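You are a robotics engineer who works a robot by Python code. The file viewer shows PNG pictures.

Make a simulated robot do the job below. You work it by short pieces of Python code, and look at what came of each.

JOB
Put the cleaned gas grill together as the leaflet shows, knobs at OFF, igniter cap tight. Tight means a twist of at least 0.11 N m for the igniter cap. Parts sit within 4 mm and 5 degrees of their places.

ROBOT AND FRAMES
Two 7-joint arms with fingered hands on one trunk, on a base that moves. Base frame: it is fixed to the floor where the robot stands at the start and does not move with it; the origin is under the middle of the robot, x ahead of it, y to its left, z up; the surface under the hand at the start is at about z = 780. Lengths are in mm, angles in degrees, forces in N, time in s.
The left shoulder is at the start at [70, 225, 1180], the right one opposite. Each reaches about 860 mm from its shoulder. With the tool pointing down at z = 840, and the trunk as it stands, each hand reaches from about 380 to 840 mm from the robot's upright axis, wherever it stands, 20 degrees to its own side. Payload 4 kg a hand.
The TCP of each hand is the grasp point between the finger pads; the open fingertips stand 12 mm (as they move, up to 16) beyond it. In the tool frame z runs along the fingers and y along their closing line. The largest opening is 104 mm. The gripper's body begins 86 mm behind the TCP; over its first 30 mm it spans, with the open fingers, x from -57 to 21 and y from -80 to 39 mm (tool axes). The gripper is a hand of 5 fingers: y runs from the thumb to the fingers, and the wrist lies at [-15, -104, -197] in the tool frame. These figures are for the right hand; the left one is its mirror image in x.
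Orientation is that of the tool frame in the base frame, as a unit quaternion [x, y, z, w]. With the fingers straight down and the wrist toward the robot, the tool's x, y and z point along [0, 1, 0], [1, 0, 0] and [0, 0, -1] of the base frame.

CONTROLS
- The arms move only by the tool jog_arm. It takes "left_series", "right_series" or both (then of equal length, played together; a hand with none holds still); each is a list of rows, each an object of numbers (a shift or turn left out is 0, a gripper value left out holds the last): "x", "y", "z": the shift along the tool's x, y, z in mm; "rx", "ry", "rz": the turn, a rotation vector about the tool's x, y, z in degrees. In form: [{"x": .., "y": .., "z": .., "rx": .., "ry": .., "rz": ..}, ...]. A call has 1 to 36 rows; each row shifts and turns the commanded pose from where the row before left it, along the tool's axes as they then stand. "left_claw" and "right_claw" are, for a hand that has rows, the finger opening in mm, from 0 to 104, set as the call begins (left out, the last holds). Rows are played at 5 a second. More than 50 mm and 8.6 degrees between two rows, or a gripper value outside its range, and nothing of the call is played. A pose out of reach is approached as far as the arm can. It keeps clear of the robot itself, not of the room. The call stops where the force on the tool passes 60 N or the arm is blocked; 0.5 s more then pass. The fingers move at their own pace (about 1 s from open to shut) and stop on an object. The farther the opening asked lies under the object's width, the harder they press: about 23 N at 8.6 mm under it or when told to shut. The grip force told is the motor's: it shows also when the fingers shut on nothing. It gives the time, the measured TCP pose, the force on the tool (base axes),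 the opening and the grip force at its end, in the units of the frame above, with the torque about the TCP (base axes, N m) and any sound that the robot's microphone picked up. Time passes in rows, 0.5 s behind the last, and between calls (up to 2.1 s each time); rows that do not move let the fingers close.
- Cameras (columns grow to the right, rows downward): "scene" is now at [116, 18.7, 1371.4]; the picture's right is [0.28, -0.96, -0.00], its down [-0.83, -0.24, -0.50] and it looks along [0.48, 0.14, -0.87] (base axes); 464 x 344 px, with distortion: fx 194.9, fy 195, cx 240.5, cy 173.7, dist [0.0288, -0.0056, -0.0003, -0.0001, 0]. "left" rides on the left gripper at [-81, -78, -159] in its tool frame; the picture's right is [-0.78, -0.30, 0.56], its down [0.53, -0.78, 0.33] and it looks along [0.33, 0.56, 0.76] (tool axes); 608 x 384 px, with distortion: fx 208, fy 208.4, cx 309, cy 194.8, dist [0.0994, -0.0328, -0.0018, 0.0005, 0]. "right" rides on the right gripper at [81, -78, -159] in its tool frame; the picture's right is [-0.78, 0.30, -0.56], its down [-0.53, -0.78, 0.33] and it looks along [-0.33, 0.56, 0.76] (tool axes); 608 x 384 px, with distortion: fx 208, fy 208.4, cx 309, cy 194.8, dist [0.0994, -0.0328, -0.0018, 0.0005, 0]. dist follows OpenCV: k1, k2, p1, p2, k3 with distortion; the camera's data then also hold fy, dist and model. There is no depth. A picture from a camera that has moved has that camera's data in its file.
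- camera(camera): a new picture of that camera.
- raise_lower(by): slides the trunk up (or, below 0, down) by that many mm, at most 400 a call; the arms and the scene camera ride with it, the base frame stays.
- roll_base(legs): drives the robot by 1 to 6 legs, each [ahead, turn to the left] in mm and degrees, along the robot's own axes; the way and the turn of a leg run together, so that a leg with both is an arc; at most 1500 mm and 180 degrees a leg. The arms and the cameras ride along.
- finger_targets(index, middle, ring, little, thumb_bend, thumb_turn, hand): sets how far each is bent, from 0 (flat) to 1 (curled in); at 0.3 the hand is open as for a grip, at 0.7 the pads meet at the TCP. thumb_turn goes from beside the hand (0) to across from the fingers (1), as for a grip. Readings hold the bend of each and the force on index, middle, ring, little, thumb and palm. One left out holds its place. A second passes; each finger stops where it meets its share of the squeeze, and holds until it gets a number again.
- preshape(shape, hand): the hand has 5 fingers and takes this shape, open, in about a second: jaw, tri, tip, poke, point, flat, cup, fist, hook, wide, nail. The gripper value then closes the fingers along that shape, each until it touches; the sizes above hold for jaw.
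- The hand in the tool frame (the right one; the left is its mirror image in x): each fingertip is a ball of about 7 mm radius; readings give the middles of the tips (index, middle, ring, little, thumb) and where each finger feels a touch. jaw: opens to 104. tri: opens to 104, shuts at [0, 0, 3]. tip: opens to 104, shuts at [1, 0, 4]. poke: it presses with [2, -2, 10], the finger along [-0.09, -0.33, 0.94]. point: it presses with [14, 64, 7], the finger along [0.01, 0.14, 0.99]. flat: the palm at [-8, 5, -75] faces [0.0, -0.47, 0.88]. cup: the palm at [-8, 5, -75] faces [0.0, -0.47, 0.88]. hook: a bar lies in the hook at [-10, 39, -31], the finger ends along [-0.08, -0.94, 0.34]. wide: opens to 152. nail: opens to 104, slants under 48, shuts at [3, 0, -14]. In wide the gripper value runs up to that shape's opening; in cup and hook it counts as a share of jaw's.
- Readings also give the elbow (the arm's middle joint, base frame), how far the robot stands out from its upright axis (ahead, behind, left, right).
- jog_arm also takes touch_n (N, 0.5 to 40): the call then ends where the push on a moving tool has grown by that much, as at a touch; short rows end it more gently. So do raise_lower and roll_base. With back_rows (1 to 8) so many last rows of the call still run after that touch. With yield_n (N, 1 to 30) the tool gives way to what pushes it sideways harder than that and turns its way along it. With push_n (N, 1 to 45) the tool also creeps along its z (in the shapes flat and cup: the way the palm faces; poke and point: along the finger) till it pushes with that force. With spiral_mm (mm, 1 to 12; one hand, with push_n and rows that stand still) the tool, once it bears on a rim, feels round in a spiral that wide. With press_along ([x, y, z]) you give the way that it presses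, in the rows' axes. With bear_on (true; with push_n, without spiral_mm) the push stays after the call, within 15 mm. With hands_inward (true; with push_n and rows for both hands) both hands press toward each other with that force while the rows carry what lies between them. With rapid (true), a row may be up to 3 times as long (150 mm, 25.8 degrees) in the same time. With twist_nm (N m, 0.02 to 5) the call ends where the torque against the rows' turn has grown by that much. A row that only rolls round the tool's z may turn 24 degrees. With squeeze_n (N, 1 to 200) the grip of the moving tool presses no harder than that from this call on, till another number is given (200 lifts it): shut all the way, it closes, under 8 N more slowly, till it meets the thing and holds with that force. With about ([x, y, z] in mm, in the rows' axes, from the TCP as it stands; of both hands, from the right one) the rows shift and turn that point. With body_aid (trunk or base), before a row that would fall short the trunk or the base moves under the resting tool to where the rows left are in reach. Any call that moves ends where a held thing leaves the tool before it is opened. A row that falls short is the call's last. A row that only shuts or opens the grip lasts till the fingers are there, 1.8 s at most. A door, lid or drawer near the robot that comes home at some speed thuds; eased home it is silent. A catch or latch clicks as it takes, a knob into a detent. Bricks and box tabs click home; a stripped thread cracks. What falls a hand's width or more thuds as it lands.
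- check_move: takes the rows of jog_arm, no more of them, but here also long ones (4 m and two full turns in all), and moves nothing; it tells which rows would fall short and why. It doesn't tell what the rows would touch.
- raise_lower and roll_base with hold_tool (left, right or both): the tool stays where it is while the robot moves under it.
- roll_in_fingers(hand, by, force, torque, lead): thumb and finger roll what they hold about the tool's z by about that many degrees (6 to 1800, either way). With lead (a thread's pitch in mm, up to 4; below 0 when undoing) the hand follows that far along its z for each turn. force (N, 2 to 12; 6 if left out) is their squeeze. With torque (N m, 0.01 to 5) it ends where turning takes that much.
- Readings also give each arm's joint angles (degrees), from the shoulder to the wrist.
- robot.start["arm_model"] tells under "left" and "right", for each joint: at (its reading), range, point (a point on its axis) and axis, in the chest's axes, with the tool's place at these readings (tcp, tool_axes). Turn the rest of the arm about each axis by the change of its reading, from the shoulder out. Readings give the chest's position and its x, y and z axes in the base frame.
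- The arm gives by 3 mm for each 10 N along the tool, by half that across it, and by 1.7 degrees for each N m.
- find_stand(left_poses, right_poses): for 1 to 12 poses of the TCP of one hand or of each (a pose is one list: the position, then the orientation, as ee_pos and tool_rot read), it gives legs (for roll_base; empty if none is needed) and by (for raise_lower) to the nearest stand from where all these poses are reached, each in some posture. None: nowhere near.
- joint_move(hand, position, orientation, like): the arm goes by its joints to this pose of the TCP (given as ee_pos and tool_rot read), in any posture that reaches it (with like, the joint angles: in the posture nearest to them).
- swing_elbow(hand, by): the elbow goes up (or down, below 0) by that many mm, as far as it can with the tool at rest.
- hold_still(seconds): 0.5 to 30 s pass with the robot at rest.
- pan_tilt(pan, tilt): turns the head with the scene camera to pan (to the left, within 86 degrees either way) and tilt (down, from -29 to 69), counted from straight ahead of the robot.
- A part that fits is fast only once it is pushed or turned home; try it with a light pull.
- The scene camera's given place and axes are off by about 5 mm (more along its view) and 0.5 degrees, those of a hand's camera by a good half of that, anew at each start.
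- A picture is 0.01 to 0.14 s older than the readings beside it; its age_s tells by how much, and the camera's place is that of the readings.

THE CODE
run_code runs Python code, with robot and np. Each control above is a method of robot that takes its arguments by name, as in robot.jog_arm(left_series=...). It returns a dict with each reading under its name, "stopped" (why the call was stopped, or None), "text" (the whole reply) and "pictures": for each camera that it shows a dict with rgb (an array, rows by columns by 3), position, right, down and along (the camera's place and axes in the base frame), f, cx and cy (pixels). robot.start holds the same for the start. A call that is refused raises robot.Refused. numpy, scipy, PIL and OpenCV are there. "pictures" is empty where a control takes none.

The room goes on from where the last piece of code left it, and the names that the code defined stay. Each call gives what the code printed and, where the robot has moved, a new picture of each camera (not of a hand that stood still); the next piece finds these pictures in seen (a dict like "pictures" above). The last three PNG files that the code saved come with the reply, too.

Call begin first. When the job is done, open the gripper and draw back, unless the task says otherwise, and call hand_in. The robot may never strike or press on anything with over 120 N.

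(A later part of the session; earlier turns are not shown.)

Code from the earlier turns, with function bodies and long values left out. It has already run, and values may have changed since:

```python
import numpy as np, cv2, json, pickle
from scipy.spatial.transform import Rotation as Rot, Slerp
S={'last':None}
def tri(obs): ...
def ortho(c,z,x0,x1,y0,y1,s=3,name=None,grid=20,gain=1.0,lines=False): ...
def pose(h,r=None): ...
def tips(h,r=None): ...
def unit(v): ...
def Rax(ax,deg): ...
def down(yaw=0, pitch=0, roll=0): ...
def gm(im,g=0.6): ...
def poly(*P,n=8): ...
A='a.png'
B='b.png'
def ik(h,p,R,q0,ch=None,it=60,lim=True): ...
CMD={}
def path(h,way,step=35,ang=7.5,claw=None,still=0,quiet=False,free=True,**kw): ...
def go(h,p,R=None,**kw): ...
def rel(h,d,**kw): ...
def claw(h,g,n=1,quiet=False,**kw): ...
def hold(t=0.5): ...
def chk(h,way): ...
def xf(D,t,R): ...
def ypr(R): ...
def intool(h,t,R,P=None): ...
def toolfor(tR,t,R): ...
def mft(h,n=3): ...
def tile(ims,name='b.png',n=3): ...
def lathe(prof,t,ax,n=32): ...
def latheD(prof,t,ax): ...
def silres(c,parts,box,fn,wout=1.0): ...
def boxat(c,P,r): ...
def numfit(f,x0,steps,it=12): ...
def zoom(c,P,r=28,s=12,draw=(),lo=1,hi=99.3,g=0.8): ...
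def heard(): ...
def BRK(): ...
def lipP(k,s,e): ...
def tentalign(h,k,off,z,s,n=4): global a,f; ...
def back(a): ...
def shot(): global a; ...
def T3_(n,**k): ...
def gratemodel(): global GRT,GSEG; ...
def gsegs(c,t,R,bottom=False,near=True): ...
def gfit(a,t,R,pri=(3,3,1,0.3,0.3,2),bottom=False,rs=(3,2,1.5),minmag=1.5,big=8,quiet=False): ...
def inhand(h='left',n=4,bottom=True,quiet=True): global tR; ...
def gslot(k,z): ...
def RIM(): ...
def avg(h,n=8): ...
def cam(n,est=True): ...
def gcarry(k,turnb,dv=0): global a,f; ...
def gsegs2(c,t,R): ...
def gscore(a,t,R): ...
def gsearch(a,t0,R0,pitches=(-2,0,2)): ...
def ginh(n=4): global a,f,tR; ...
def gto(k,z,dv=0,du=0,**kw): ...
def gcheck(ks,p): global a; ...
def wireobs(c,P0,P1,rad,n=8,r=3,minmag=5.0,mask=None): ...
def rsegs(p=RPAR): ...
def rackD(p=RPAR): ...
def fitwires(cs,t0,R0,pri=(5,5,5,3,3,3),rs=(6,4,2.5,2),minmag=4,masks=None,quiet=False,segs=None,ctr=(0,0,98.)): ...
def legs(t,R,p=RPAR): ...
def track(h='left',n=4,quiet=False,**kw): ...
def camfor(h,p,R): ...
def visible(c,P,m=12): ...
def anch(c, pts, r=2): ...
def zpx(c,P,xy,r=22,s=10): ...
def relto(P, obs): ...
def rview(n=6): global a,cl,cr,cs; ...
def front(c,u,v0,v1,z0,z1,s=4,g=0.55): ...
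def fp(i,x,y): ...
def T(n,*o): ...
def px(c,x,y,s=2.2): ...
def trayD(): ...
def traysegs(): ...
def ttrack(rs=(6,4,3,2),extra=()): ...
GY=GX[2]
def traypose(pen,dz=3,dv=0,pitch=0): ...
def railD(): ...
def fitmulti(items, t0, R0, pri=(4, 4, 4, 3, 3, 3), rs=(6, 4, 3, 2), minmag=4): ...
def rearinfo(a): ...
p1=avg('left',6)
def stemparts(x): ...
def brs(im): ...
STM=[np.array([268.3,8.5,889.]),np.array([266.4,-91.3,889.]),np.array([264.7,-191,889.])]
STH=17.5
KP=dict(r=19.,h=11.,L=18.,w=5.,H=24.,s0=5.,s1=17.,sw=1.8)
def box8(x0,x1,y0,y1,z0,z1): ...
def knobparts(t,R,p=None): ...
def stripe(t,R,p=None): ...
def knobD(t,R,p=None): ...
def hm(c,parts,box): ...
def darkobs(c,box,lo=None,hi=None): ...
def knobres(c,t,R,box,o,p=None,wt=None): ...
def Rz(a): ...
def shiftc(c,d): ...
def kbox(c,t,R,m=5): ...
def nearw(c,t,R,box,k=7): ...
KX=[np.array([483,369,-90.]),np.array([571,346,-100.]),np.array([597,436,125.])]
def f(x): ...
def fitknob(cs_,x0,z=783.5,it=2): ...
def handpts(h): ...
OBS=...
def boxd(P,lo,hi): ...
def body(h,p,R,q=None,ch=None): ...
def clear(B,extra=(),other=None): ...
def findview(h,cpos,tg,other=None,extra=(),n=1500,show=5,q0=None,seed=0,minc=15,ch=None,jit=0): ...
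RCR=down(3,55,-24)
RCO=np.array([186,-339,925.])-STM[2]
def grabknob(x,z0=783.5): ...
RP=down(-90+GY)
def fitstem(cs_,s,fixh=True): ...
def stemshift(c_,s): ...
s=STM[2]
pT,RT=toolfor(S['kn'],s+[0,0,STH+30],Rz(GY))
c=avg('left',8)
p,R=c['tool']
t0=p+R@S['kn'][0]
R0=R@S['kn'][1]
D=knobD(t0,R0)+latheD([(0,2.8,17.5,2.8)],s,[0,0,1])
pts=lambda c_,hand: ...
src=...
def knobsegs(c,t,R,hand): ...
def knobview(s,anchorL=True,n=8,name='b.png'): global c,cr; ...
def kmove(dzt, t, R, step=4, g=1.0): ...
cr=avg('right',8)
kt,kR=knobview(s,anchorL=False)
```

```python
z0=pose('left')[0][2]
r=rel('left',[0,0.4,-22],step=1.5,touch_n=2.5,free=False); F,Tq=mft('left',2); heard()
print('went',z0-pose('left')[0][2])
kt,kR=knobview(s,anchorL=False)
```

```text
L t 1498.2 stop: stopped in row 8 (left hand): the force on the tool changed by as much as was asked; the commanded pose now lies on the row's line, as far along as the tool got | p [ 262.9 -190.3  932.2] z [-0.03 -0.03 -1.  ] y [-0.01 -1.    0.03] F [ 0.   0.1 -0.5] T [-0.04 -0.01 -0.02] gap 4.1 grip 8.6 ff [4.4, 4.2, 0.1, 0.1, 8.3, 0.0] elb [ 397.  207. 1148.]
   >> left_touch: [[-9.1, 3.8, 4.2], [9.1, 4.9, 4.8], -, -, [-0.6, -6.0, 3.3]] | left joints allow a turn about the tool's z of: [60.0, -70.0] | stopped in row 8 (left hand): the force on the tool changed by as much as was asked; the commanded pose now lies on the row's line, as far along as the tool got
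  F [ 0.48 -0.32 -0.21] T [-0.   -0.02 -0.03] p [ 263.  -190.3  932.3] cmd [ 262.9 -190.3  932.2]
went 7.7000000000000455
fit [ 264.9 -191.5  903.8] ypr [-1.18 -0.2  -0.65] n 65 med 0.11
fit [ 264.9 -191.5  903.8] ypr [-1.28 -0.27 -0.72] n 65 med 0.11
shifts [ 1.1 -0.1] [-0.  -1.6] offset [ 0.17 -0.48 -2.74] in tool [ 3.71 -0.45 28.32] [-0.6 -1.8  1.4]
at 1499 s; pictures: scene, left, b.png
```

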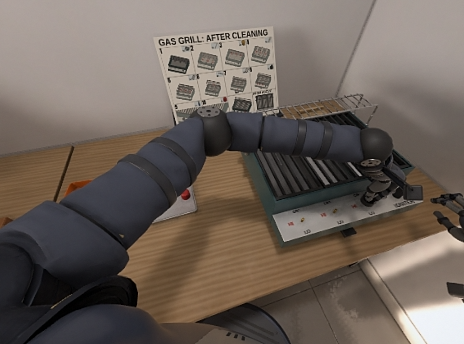

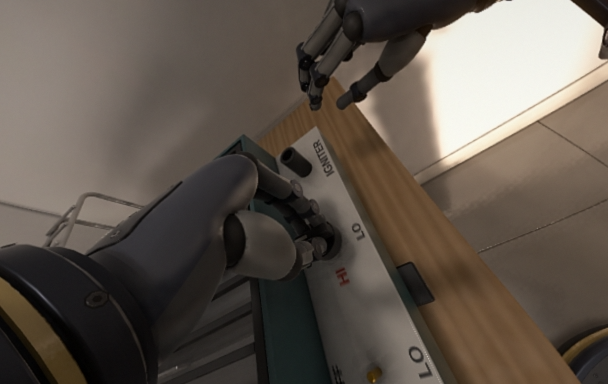

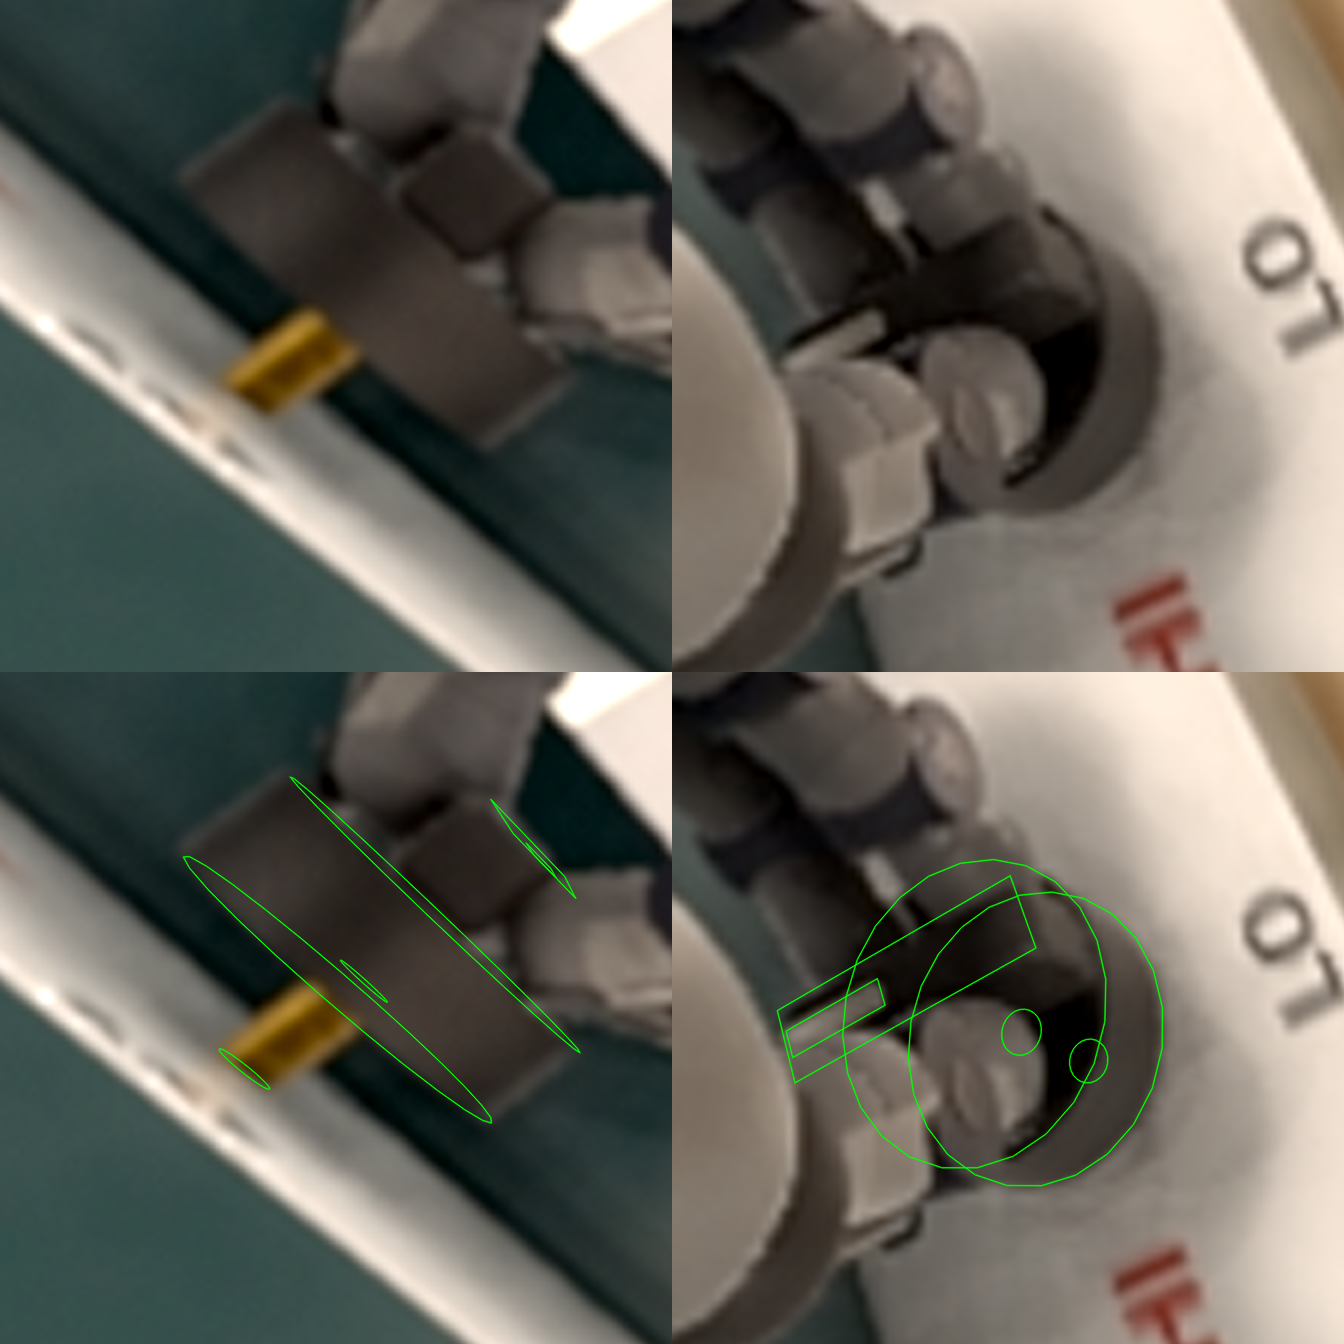

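```python
z0=pose('left')[0][2]
r=rel('left',[0,0,-18],step=1.5,touch_n=4,free=False); F,Tq=mft('left',2); heard()
print('went',z0-pose('left')[0][2])
kt,kR=knobview(s,anchorL=False)
```

```text
L t 1502.0 stop: stopped in row 11 (left hand): the force on the tool changed by as much as was asked; the commanded pose now lies on the row's line, as far along as the tool got | p [ 263.2 -191.3  919.6] z [-0.03 -0.03 -1.  ] y [-0.01 -1.    0.03] F [1.4 1.2 2.8] T [0.03 0.01 0.  ] gap 3.9 grip 8.9 ff [4.6, 3.6, 0.0, 0.0, 12.2, 0.0] elb [ 396.  210. 1136.]
   >> left_touch: [[-8.7, 4.5, 4.1], [9.3, 4.6, 4.0], -, -, [-0.9, -8.3, 5.5]] | left joints allow a turn about the tool's z of: [60.0, -70.0] | heard: snap | stopped in row 11 (left hand): the force on the tool changed by as much as was asked; the commanded pose now lies on the row's line, as far along as the tool got
  F [0.85 1.3  2.56] T [ 0.05 -0.03  0.03] p [ 263.2 -191.3  919.6] cmd [ 263.2 -191.3  919.6]
went 12.699999999999932
fit [ 265.9 -190.6  891.6] ypr [-1.33 -0.53  1.07] n 66 med 0.2
fit [ 265.9 -190.6  891.6] ypr [-1.35 -0.62  1.25] n 66 med 0.18
shifts [ 1.1 -0.1] [-0.  -1.6] offset [  1.19   0.41 -14.86] in tool [ 3.97 -1.44 28.32] [-0.7 -2.1  3.2]
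at 1503 s; pictures: scene, left, b.png
```

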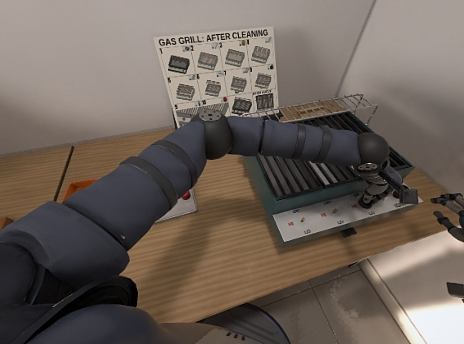

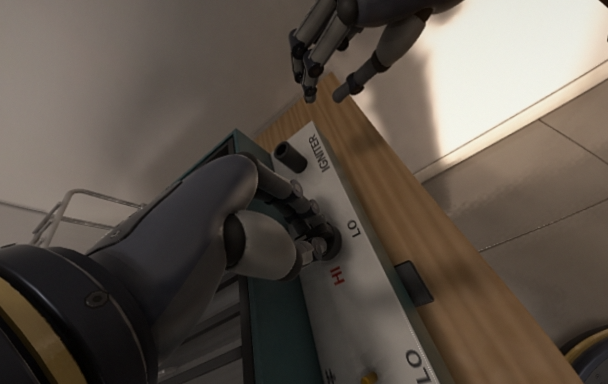

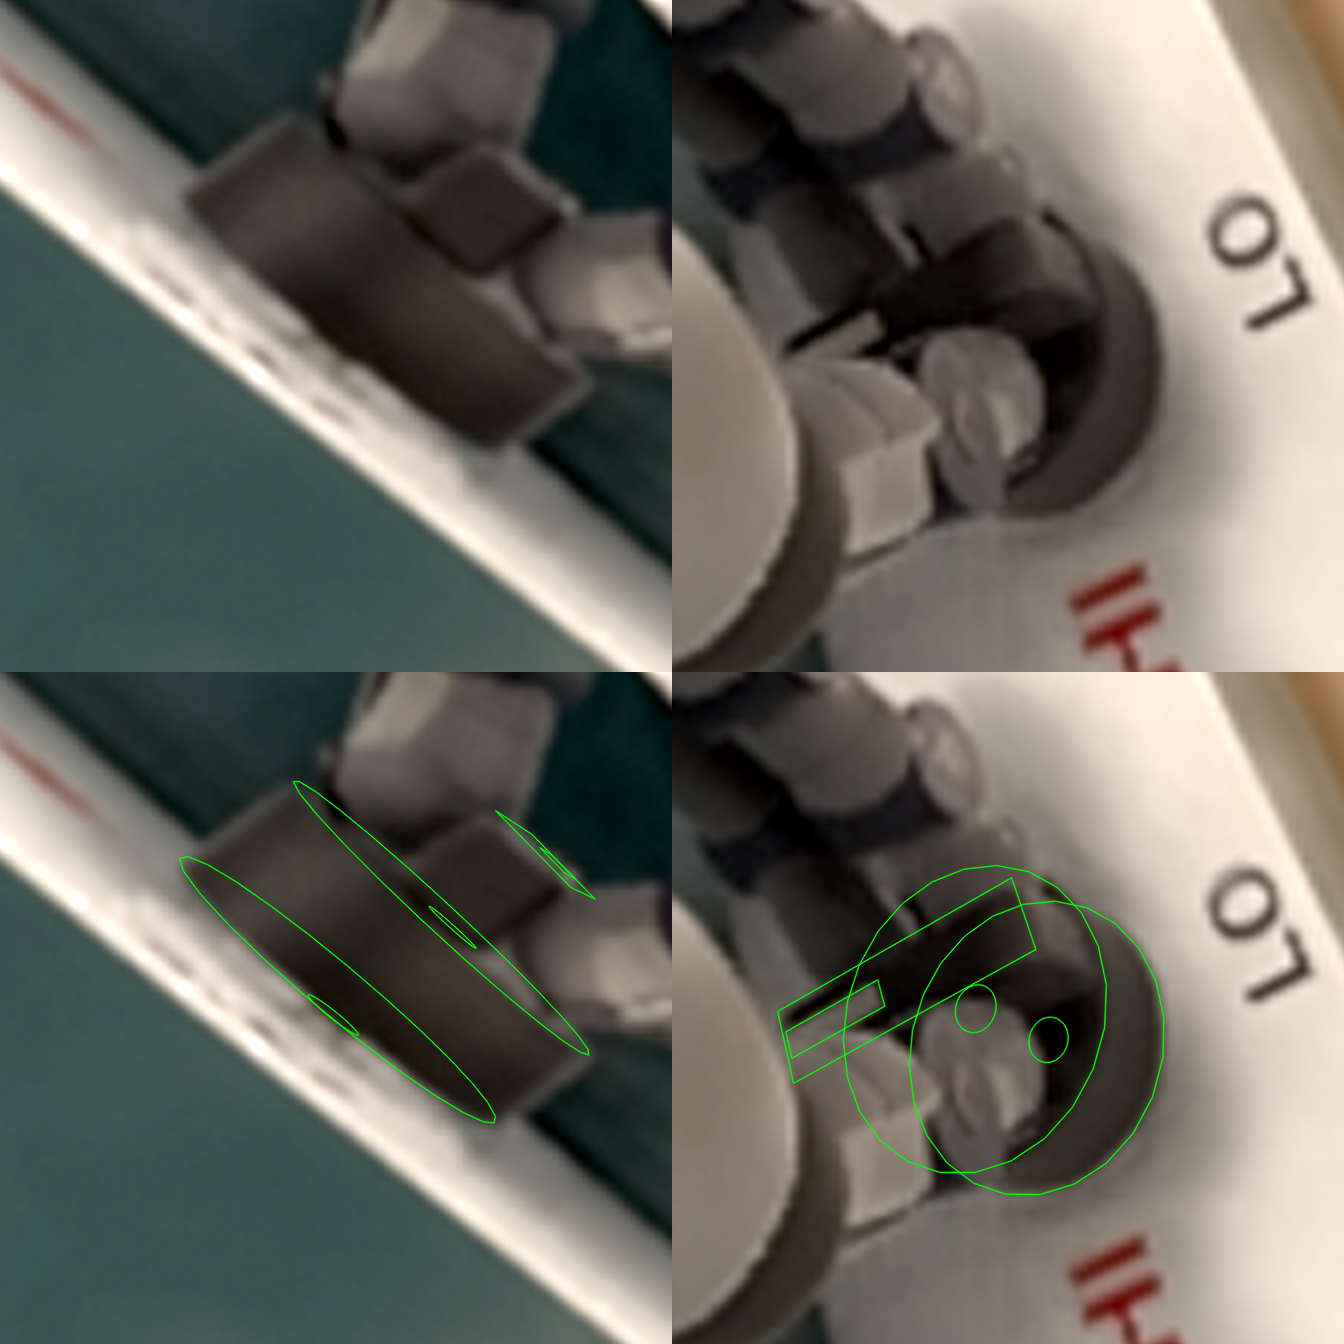

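```python
r=rel('left',[0,0,2.5],step=0.8,free=False,quiet=True); F,Tq=mft('left',2); heard()
cr2=avg('right',4)
claw('left',24,n=3,quiet=True)
rel('left',[0,0,25],step=6,quiet=True)
go('left',[235,-130,990],RP,step=15,quiet=True); hold(0.5)
c=avg('left',8); cr=avg('right',8)
x=fitknob([c],np.r_[s[:2],GY],z=891.6)
o_=[gm(ortho(c,891.6+29.3,s[0]-25,s[0]+25,s[1]-25,s[1]+25,12,grid=0),0.6)]
tile([zoom(c,s+[0,0,15],36,8.34,knobD(np.r_[x[:2],891.6],Rz(x[2])))[:600,:600],o_[0],zoom(shiftc(cr,S['dr']),s+[0,0,15],50,6,knobD(np.r_[s[:2],891.6],Rz(GY)))],B,3)
```

```text
F [ 2.08 -0.32 -1.32] T [-0.    0.01  0.01] p [ 263.  -190.9  919.8] cmd [ 263.2 -191.3  922.1]
knob [ 265.4 -191.1  -12.7] 190.4
at 1511 s; pictures: scene, left, b.png
```

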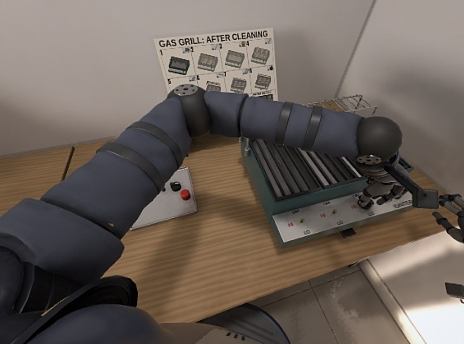

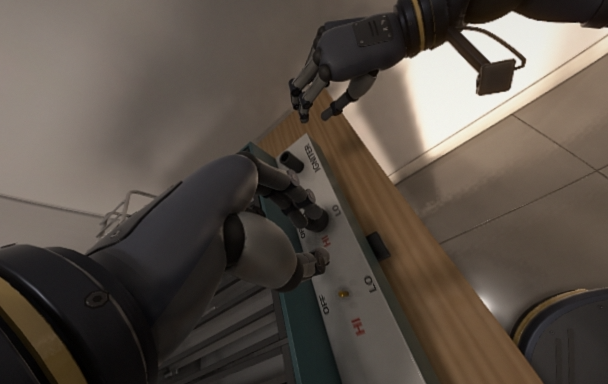

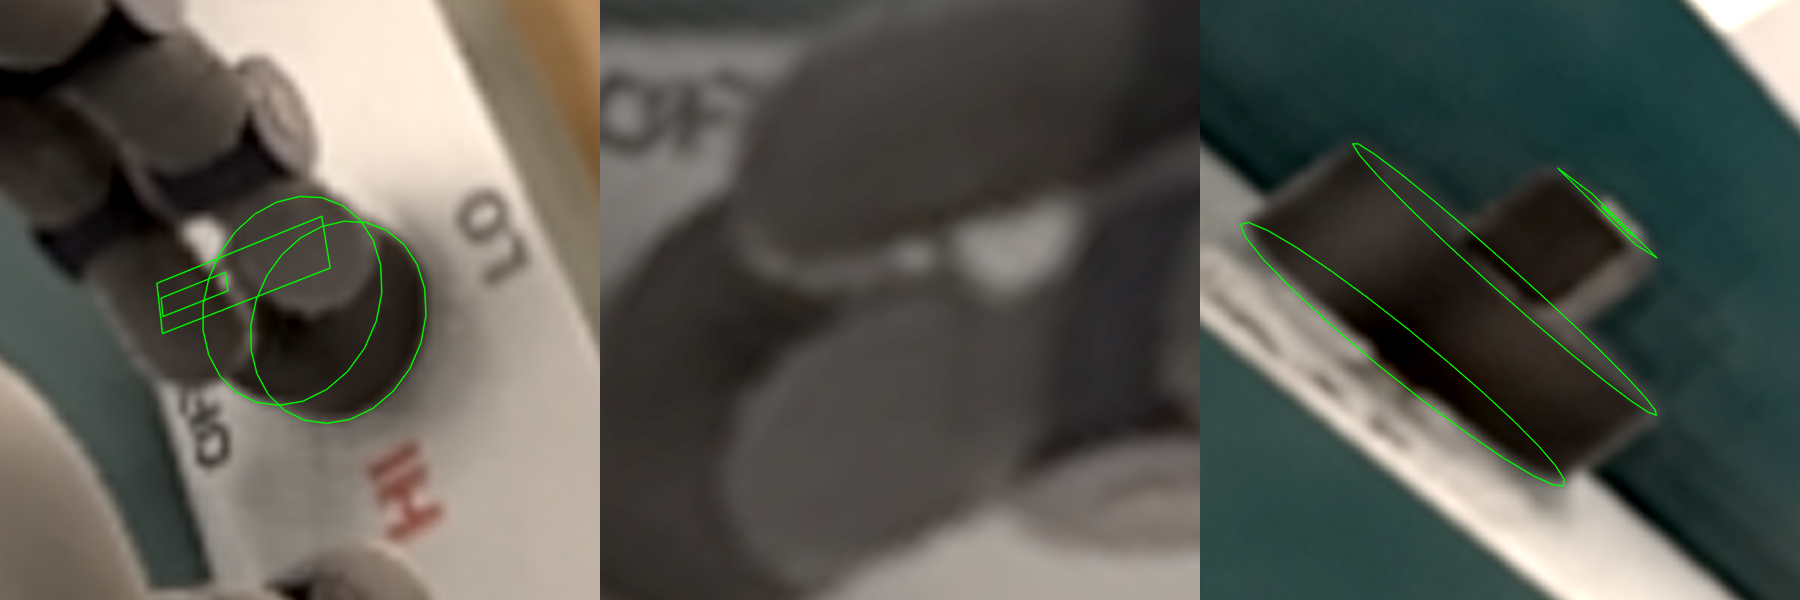

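```python
def knobcheck(i,name=B):
    s=STM[i]; go('left',[s[0]+70,s[1]+45,990],down(-35),step=20,ang=6,quiet=True); hold(0.5)
    c=avg('left',8); x=fitknob([c],np.r_[s[:2],GY],z=891.6)
    o_=gm(ortho(c,891.6+29.3,s[0]-25,s[0]+25,s[1]-25,s[1]+25,12,grid=0),0.6); o2=gm(ortho(c,889,s[0]-45,s[0]+45,s[1]-45,s[1]+45,600/90,grid=0),0.7)
    tile([cv2.resize(zoom(c,s+[0,0,15],40,7.5,knobD(np.r_[x[:2],891.6],Rz(x[2]))),(600,600)),o_,cv2.resize(o2,(600,600))],name,3); return c,x
ck,xk=knobcheck(2)
```

```text
knob [ 264.2 -191.2   -2.5] 21.6
at 1514 s; pictures: scene, left, b.png
```

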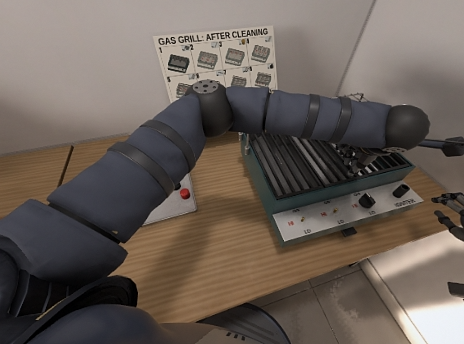

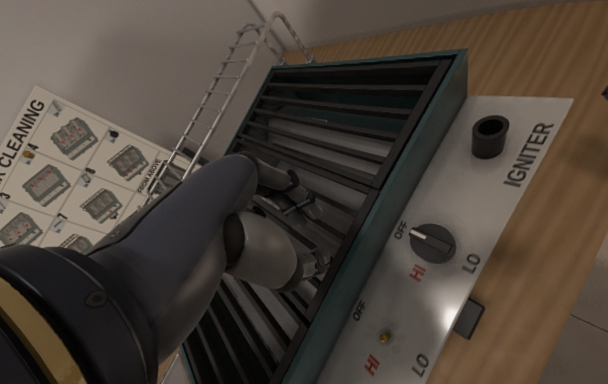

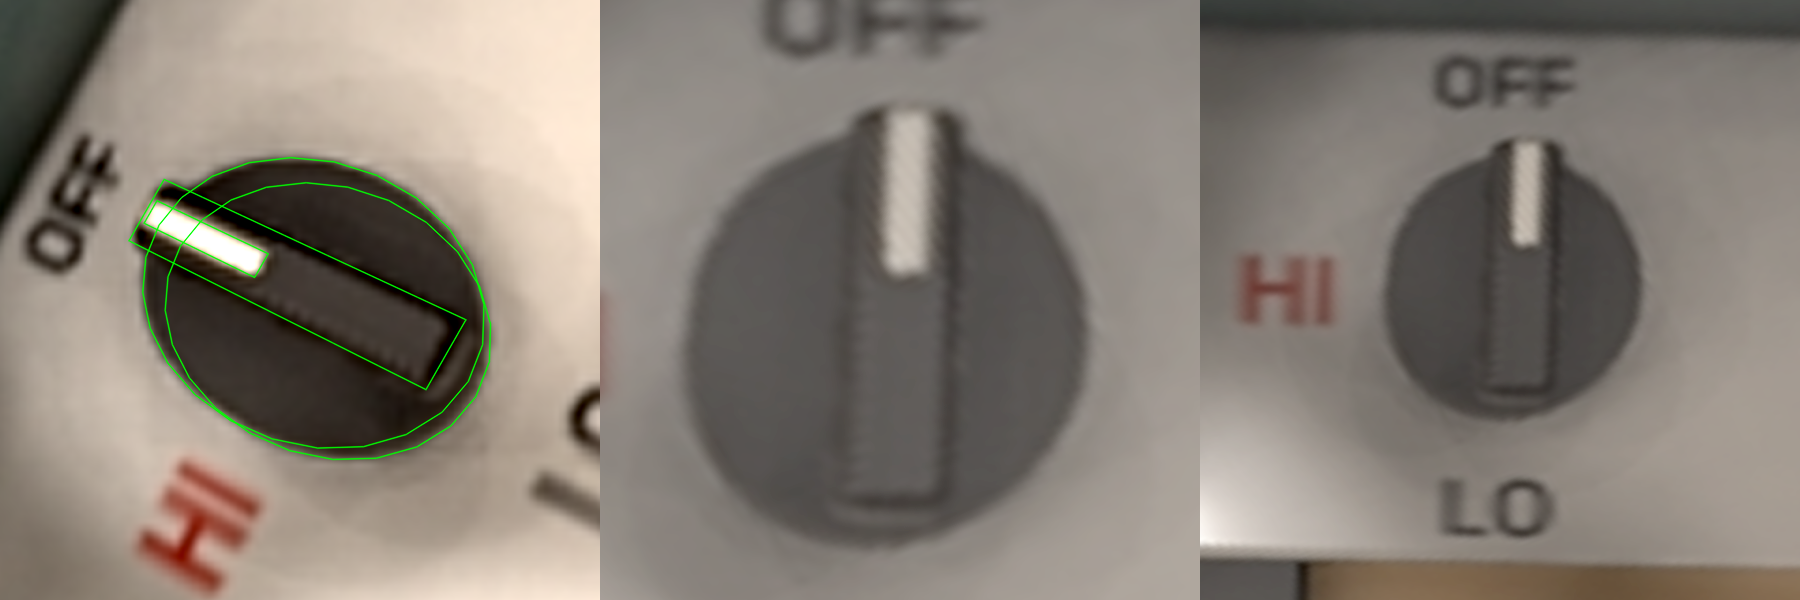

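```python
OBS.append(((246,-210,889),(284,-172,922)))
Rk=down(KX[1][2]-90)
way=[(np.array([290,-20,1020.]),down(-70)),(np.array([330,180,1030.]),down(-110)),(np.array([500,345,950.]),down(-170)),(np.array([573.7,345.6,880.]),Rk),(np.array([573.7,345.6,850.]),Rk)]
chk('left',way+[(np.array([573.7,345.6,811.]),Rk)])
q,ok=ik('left',np.array([573.7,345.6,811.]),Rk,np.array([83,50,-110,66,-63,96,32.])); Bd=body('left',[573.7,345.6,811.],Rk,q); print(ok,q.round(),'leaflet clearance',(boxd(Bd[0],*OBS[7])-Bd[1]).min().round())
print('right clearance',clear(body('right',STM[1]+RCO,RCR),(),body('left',STM[1]+[0,0,30],RP)))
path('left',way[:3],step=30,ang=6)
go('right',STM[1]+RCO,RCR,step=20)
path('left',way[3:],step=20,ang=5,touch_n=6)
hold(0.5); c=avg('left',6); x=fitknob([c],KX[1]); print(tips('left').round(1))
tile([zoom(c,np.r_[x[:2],800],50,6,knobD(np.r_[KX[1][:2],783.5],Rz(KX[1][2]))),zoom(c,np.r_[x[:2],800],50,6)],B,2)
```

```text
every row is in reach
True [  82.   53. -110.   67.  -63.   95.   31.] leaflet clearance -8.0
right clearance 31.754665273434647
L t 1518.6 stop: None | p [500.4 345.9 950.7] z [ 0. -0. -1.] y [-0.98 -0.17 -0.  ] F [-0.4  0.2 -0.3] T [-0.03 -0.02  0.01] gap 24.9 grip 0.0 ff [0.0, 0.0, 0.1, 0.0, 0.0, 0.0] elb [ 435.  609. 1159.]
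   >> left joints allow a turn about the tool's z of: [90.0, -240.0]
R t 1520.1 stop: None | p [ 191.1 -238.3  923.4] z [ 0.77 -0.37 -0.53] y [0.57 0.03 0.82] F [ 0.4 -0.6  0.7] T [ 0.03  0.02 -0.02] gap 23.0 grip 0.0 ff [0.0, 0.1, 0.0, 0.1, 0.0, 0.0] elb [-244.   30.  879.]
   >> right joints allow a turn about the tool's z of: [40.0, -270.0]
L t 1525.7 stop: None | p [573.7 346.  849.5] z [-0.  0. -1.] y [-0.96  0.27  0.  ] F [ 0.2 -0.6  0.8] T [ 0.05 -0.   -0.03] gap 24.9 grip 0.2 ff [0.0, 0.0, 0.0, 0.0, 0.0, 0.1] elb [ 469.  531. 1123.]
   >> left joints allow a turn about the tool's z of: [40.0, -130.0]
knob [ 575.5  344.6 -107.3] 123.6
[[557.9 359.3 845.2]
 [552.6 342.6 845.4]
 [573.2 319.7 905.3]
 [572.6 308.8 911.9]
 [593.2 340.2 845.8]]
at 1526 s; pictures: scene, right, left, b.png
```

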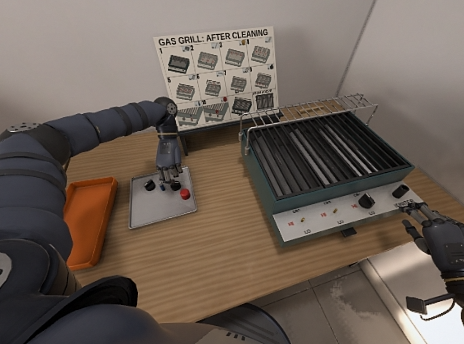

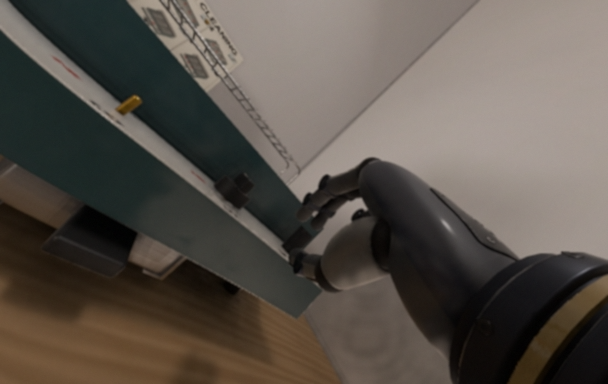

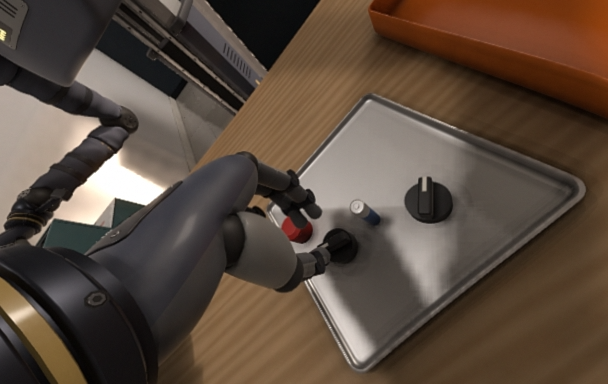

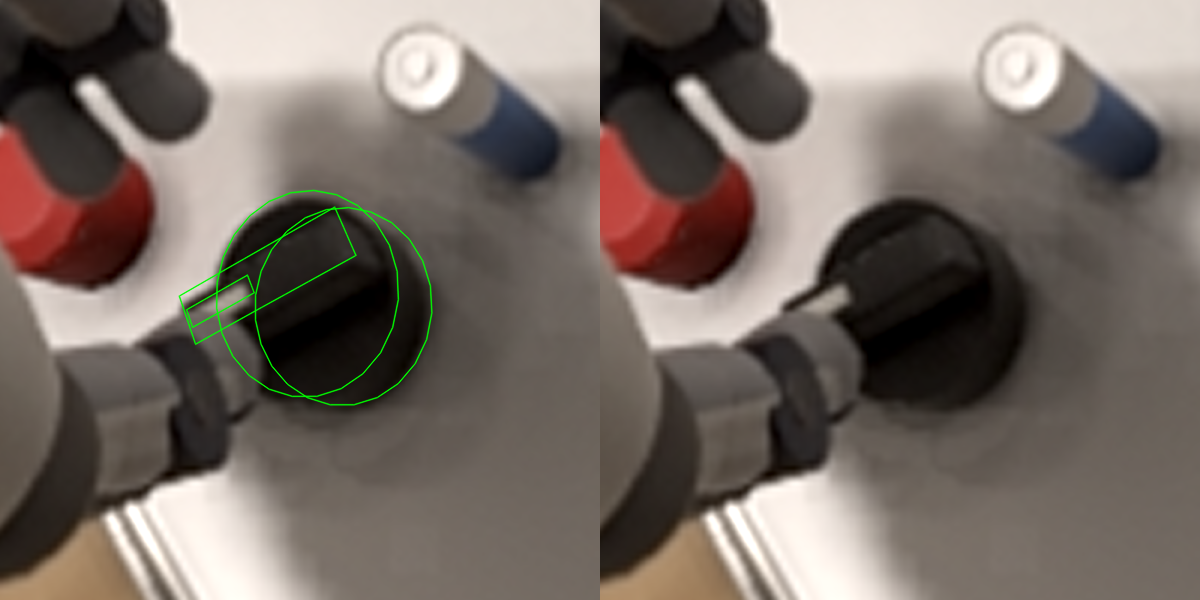

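```python
cs=cam('scene'); TLc,e=tri([(cs,(153.5,38.5)),px(p1,97,146)]); BLc,e2=tri([(cs,(177,133)),px(p1,366,343)]); print(TLc,e,BLc,e2)
w_=np.array([670,303,1008.]); d=unit(TLc-BLc); print('wrist to leaflet edge',np.linalg.norm(np.cross(w_-BLc,d)))
def grabknob(x,z0=783.5):
    Rk=down(x[2]-90)
    claw('left',19,n=1,squeeze_n=9,quiet=True)
    go('left',[x[0],x[1],z0+38],Rk,step=8,still=1,quiet=True,touch_n=4)
    hold(0.5); c=avg('left',4); print('tool',c['tool'][0].round(1))
    e=np.r_[x[:2]-c['tool'][0][:2],0]
    r=rel('left',np.clip(e,-2,2)*0.4+[0,0,-16],step=1.5,touch_n=2,free=False)
    return r
if np.linalg.norm(np.cross(w_-BLc,d))>70:
    r=grabknob(np.array([574.6,345.3,-105.8]))
    if r['stopped'] and abs(pose('left')[0][2]-811)<2:
        e=np.r_[np.array([574.6,345.3])-pose('left')[0][:2],0]
        rel('left',np.clip(e,-2,2)+[0,0,1.5],step=2,free=False,quiet=True)
        r=claw('left',0,n=3,squeeze_n=9); print(r['left_fingertips'])
        rel('left',[0,0,12],step=3,quiet=True); rel('left',[0,0,60],step=12); hold(0.5)
c=avg('left',8); p,R=c['tool']; tile([zoom(c,p+[0,0,-12],36,8),zoom(c,p+[0,0,-12],36,8,knobD(p+R@[0,-0.8,28.],R@Rax([1,0,0],180)))],B,2)
```

```text
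[ 871.47  286.46 1174.17] [0.2, 0.3] [727.22 290.72 915.86] [1.7, 2.4]
wrist to leaflet edge 95.77754149972507
tool [576.3 346.  821.7]
L t 1531.7 stop: stopped in row 9 (left hand): the force on the tool changed by as much as was asked; the commanded pose now lies on the row's line, as far along as the tool got | p [576.4 348.3 810.9] z [-0.  0. -1.] y [-0.96  0.28  0.  ] F [-0.2 -0.5  1.3] T [-0.01  0.02  0.  ] gap 18.4 grip 0.0 ff [0.0, 1.0, 0.0, 0.0, 0.0, 0.0] elb [ 469.  516. 1107.]
   >> left_touch: [-, [12.6, 14.3, 12.0], -, -, -] | left joints allow a turn about the tool's z of: [40.0, -120.0] | stopped in row 9 (left hand): the force on the tool changed by as much as was asked; the commanded pose now lies on the row's line, as far along as the tool got
L t 1534.0 stop: None | p [572.9 344.  812.4] z [-0.  0. -1.] y [-0.96  0.27  0.  ] F [ 0.   0.1 -0.1] T [0.01 0.02 0.03] gap 6.3 grip 8.9 ff [4.1, 3.9, 0.0, 0.0, 8.1, 0.1] elb [ 469.  519. 1111.]
   >> left_mean force: [-0.02, 0.1, 0.2] | left_touch: [[-8.8, 5.6, 3.9], [8.7, 5.1, 4.7], -, -, [0.9, -3.2, 3.0]] | right_mean force: [0.09, 0.0, 0.0] | left joints allow a turn about the tool's z of: [40.0, -120.0]
[[-9.4, 11.3, 3.5], [8.1, 10.0, 4.2], [25.1, -7.4, -61.2], [35.6, -7.1, -66.8], [0.2, -10.4, 3.4]]
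L t 1536.8 stop: None | p [573.5 345.6 885.3] z [-0.  0. -1.] y [-0.96  0.27  0.  ] F [ 0.2 -0.2 -0.5] T [0.   0.01 0.02] gap 6.3 grip 8.8 ff [4.0, 4.0, 0.1, 0.1, 8.1, 0.1] elb [ 470.  532. 1137.]
   >> left_touch: [[-8.4, 6.0, 3.7], [9.1, 5.1, 4.4], -, -, [-0.1, -3.4, 2.9]] | left joints allow a turn about the tool's z of: [40.0, -290.0]
at 1537 s; pictures: scene, left, b.png
```

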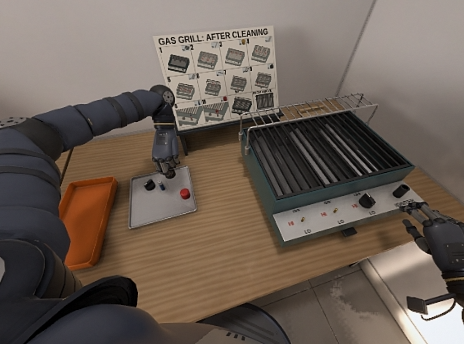

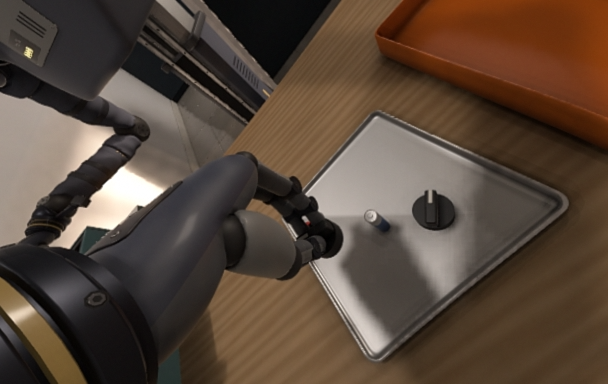

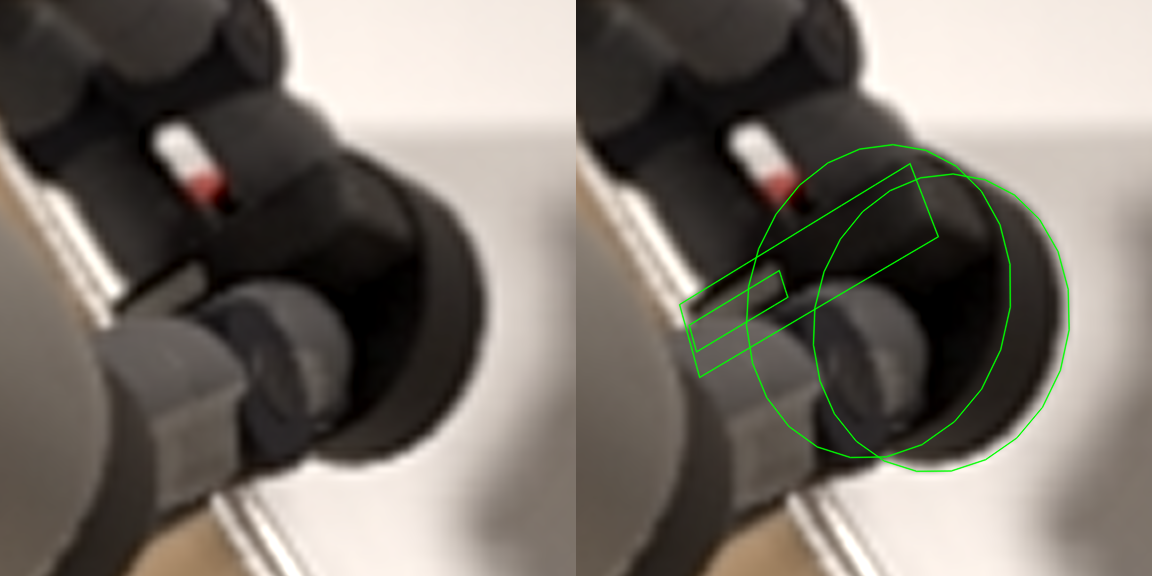

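```python
_ks=knobsegs
def knobsegs(c,t,R,hand):
    S_=_ks(c,t,R,hand); p=KP
    if not hand:
        for sg in(1,-1): S_.append(([-p['L'],sg*(p['w']-0.3),p['h']+3],[-p['L'],sg*(p['w']-0.3),p['H']-3],5))
    else:
        S_.append(([p['s0']+1.5,p['sw'],p['H']],[p['s0']+4,p['sw'],p['H']],2))
        S_.append(([9,-p['w'],p['H']-0.8],[15,-p['w'],p['H']-0.8],4))
    return S_
_fm=fitmulti
def knobview(s,anchorL=True,n=8,name='b.png',anchorR=None):
    global c,cr
    cr=avg('right',n); c=avg('left',n); p,R=c['tool']; t0=p+R@S['kn'][0]; R0=R@S['kn'][1]
    if anchorL: S['dl']=stemshift(c,s)
    if anchorL or anchorR: S['dr']=stemshift(cr,s)
    c2=shiftc(c,S['dl']); r2=shiftc(cr,S['dr'])
    for k in range(2):
        t0,R0=fitmulti([(c2,knobsegs(c2,t0,R0,True),None,1),(r2,knobsegs(r2,t0,R0,False),None,1)],t0,R0,pri=(3,3,3,2,2,4.0),rs=(3.5,2.5,2) if k==0 else (1.6,1.6),minmag=2)
    S['kn']=intool('left',t0,R0,c['tool']); print('shifts',S['dl'].round(1),S['dr'].round(1),'offset',(t0-s-[0,0,STH]).round(2),'in tool',S['kn'][0].round(2),ypr(Rax([1,0,0],180)@S['kn'][1]).round(1))
    D=knobD(t0,R0)+latheD([(0,2.8,17.5,2.8)],s,[0,0,1])+xf([poly([-16.5,-4.5,15],[-16.5,-4.5,29.3],[-16.5,4.5,29.3],[-16.5,4.5,15])],t0,R0)
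    tile([zoom(r2,t0+[0,0,-2],56,6),zoom(c2,p+[0,0,-18],42,8),zoom(r2,t0+[0,0,-2],56,6,D),zoom(c2,p+[0,0,-18],42,8,D)],name,2)
    return t0,R0
s=STM[1]; S['kn']=(np.array([1.5,0.8,28.5]),Rax([1,0,0],180)@Rz(2))
pT,RT=toolfor(S['kn'],s+[0,0,STH+36],Rz(GY))
path('left',[(np.array([520,350,960.]),down(-170)),(np.array([290,170,1010.]),down(-105)),(np.array([262,0,1010.]),RP),(pT+[0,0,30],RT)],step=28,ang=6,quiet=True)
go('left',pT,RT,step=8,still=1); hold(0.5)
kt,kR=knobview(s); print(np.mean([hold(0.5)['left_fingertips'] for i in range(3)],0).round(2)[[0,1,4]])
```

```text
L t 1544.6 stop: None | p [263.6 -91.7 968.7] z [ 0. -0. -1.] y [-0.05 -1.    0.  ] F [-0.1 -0.3  0. ] T [-0.03 -0.01 -0.01] gap 6.8 grip 9.3 ff [3.9, 4.6, 0.0, 0.0, 8.3, 0.0] elb [ 449.  278. 1166.]
   >> left_touch: [[-8.4, 5.2, 3.6], [7.9, 4.9, 3.5], -, -, [1.3, -5.1, 2.5]] | left joints allow a turn about the tool's z of: [120.0, -120.0]
fit [264.8 -92.6 940.3] ypr [-4.29 -1.36  0.77] n 81 med 0.15
fit [264.9 -92.6 940.3] ypr [-5.32 -1.47  0.76] n 79 med 0.17
shifts [0.6 0.9] [ 0.3 -2. ] offset [-1.49 -1.32 33.77] in tool [ 1.91  0.49 28.71] [-2.3 -1.3  0.9]
[[ -8.6  10.1   4. ]
 [  8.7   9.2   2.7]
 [  0.2 -10.4   3.4]]
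at 1547 s; pictures: scene, left, b.png
```

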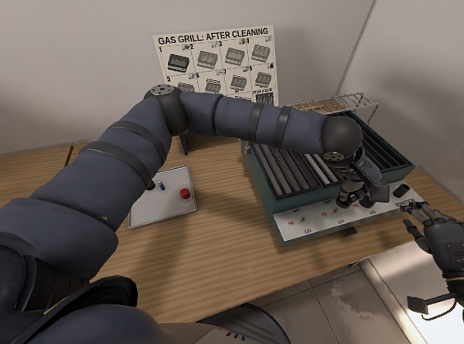

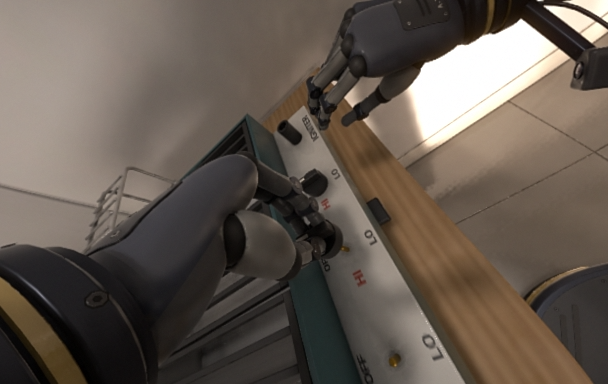

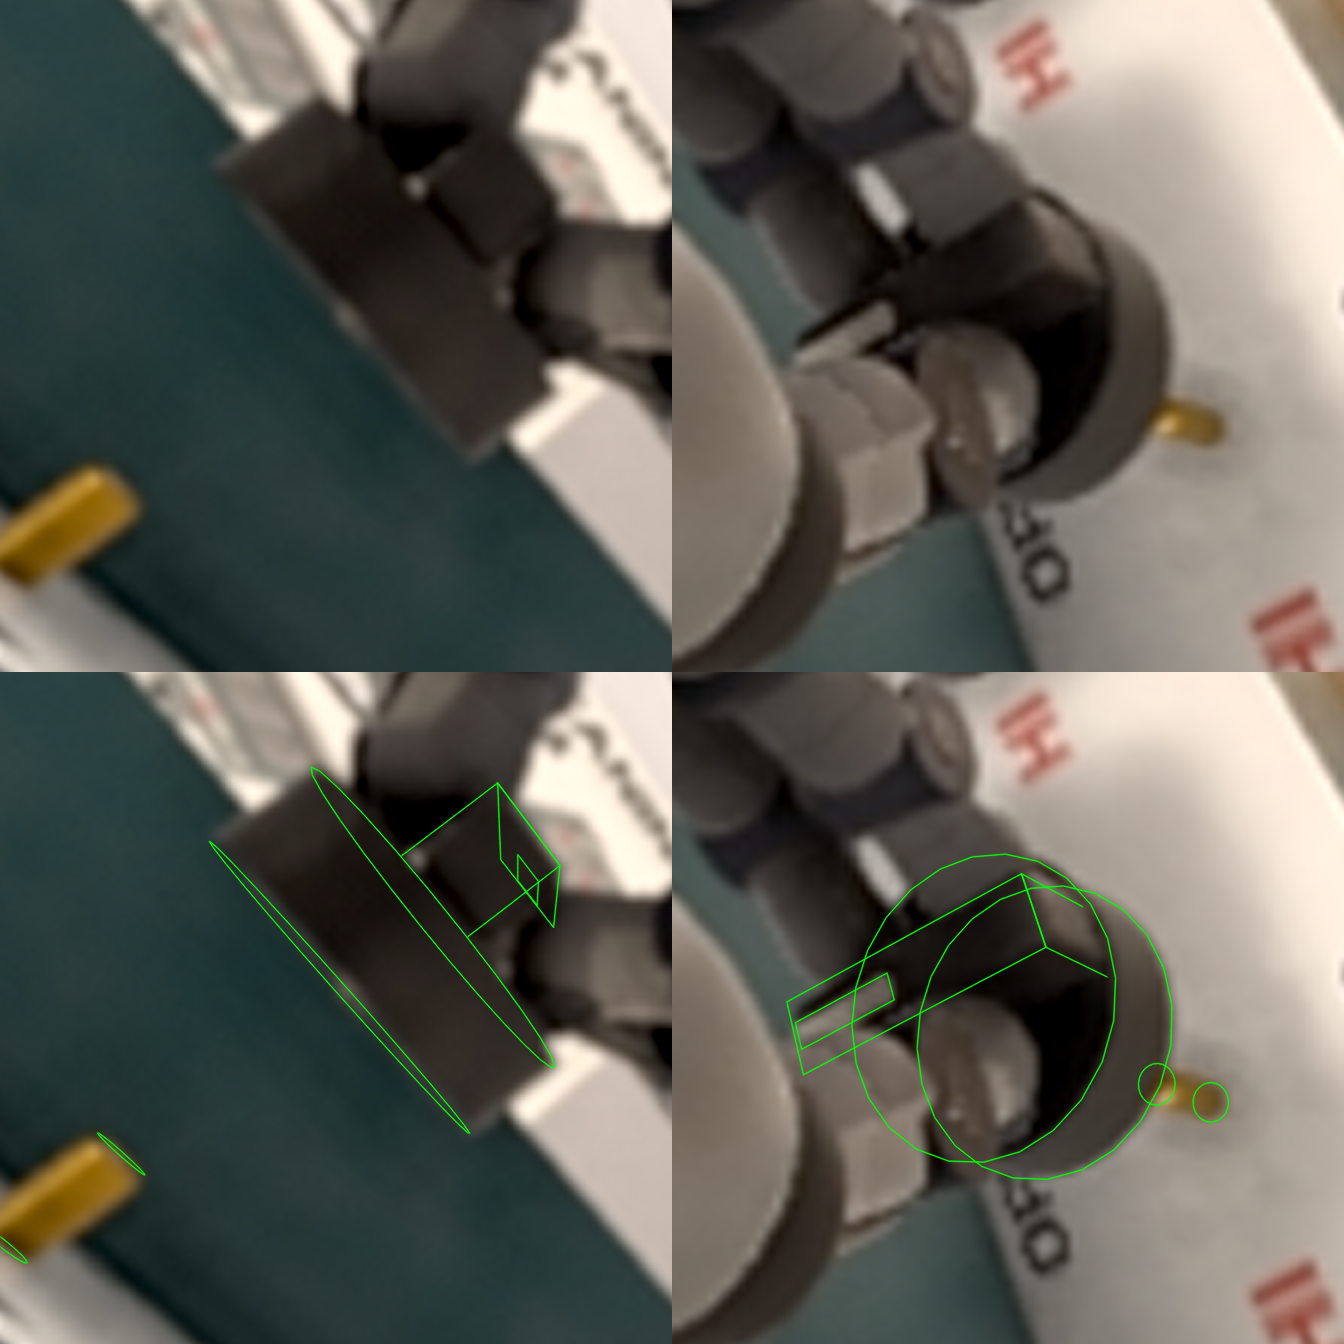

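```python
knobsegs=_ks
def knobview(s,anchorL=True,n=8,name='b.png',anchorR=None):
    global c,cr
    cr=avg('right',n); c=avg('left',n); p,R=c['tool']; t0=p+R@S['kn'][0]; R0=R@S['kn'][1]
    if anchorL: S['dl']=stemshift(c,s)
    if anchorL or anchorR: S['dr']=stemshift(cr,s)
    c2=shiftc(c,S['dl']); r2=shiftc(cr,S['dr'])
    for k in range(2):
        t0,R0=fitmulti([(c2,knobsegs(c2,t0,R0,True),None,1),(r2,knobsegs(r2,t0,R0,False),None,1)],t0,R0,pri=(3,3,3,2,2,0.2),rs=(3.5,2.5,2) if k==0 else (1.6,),minmag=2)
    S['kn']=intool('left',t0,R0,c['tool']); print('shifts',S['dl'].round(1),S['dr'].round(1),'offset',(t0-s-[0,0,STH]).round(2),'in tool',S['kn'][0].round(2),ypr(Rax([1,0,0],180)@S['kn'][1]).round(1))
    D=knobD(t0,R0)+latheD([(0,2.8,17.5,2.8)],s,[0,0,1])+xf([poly([-16.5,-4.5,15],[-16.5,-4.5,29.3],[-16.5,4.5,29.3],[-16.5,4.5,15])],t0,R0)
    tile([zoom(r2,t0+[0,0,-2],56,6),zoom(c2,p+[0,0,-18],42,8),zoom(r2,t0+[0,0,-2],56,6,D),zoom(c2,p+[0,0,-18],42,8,D)],name,2)
    return t0,R0
S['kn']=(S['kn'][0],S['kn'][1]@Rz(5.3))
kt,kR=knobview(s,name=A)
kmove(33,kt,kR); hold(0.5); kt,kR=knobview(s,name=A)
kmove(5,kt,kR); hold(0.5); kt,kR=knobview(s,anchorL=False,anchorR=True)
```

```text
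fit [264.8 -92.4 940.6] ypr [-0.07 -1.74  2.8 ] n 66 med 0.17
fit [264.8 -92.4 940.6] ypr [-0.07 -1.82  3.01] n 66 med 0.19
shifts [0.8 0.9] [ 0.2 -2.1] offset [-1.55 -1.08 34.1 ] in tool [ 1.82  0.25 28.49] [ 3.  -1.7  3.1]
fit [267.3 -91.6 940.1] ypr [-1.33 -0.46  0.1 ] n 65 med 0.21
fit [267.3 -91.5 940.1] ypr [-1.32 -0.61  0.17] n 65 med 0.17
shifts [-0.6 -1.7] [ 0.4 -2.3] offset [ 0.91 -0.25 33.58] in tool [ 2.07 -2.46 28.81] [ 3.  -2.3  3.1]
fit [266.4 -91.3 910.9] ypr [-1.29  1.39 -4.35] n 63 med 0.27
fit [266.4 -91.4 910.9] ypr [-1.29  1.51 -4.56] n 63 med 0.25
shifts [-0.6 -1.7] [ 0.2 -2.4] offset [ 0.01 -0.06  4.36] in tool [ 1.82 -0.4  29.2 ] [ 3.  -1.  -1.5]
at 1551 s; pictures: scene, left, a.png, b.png
```

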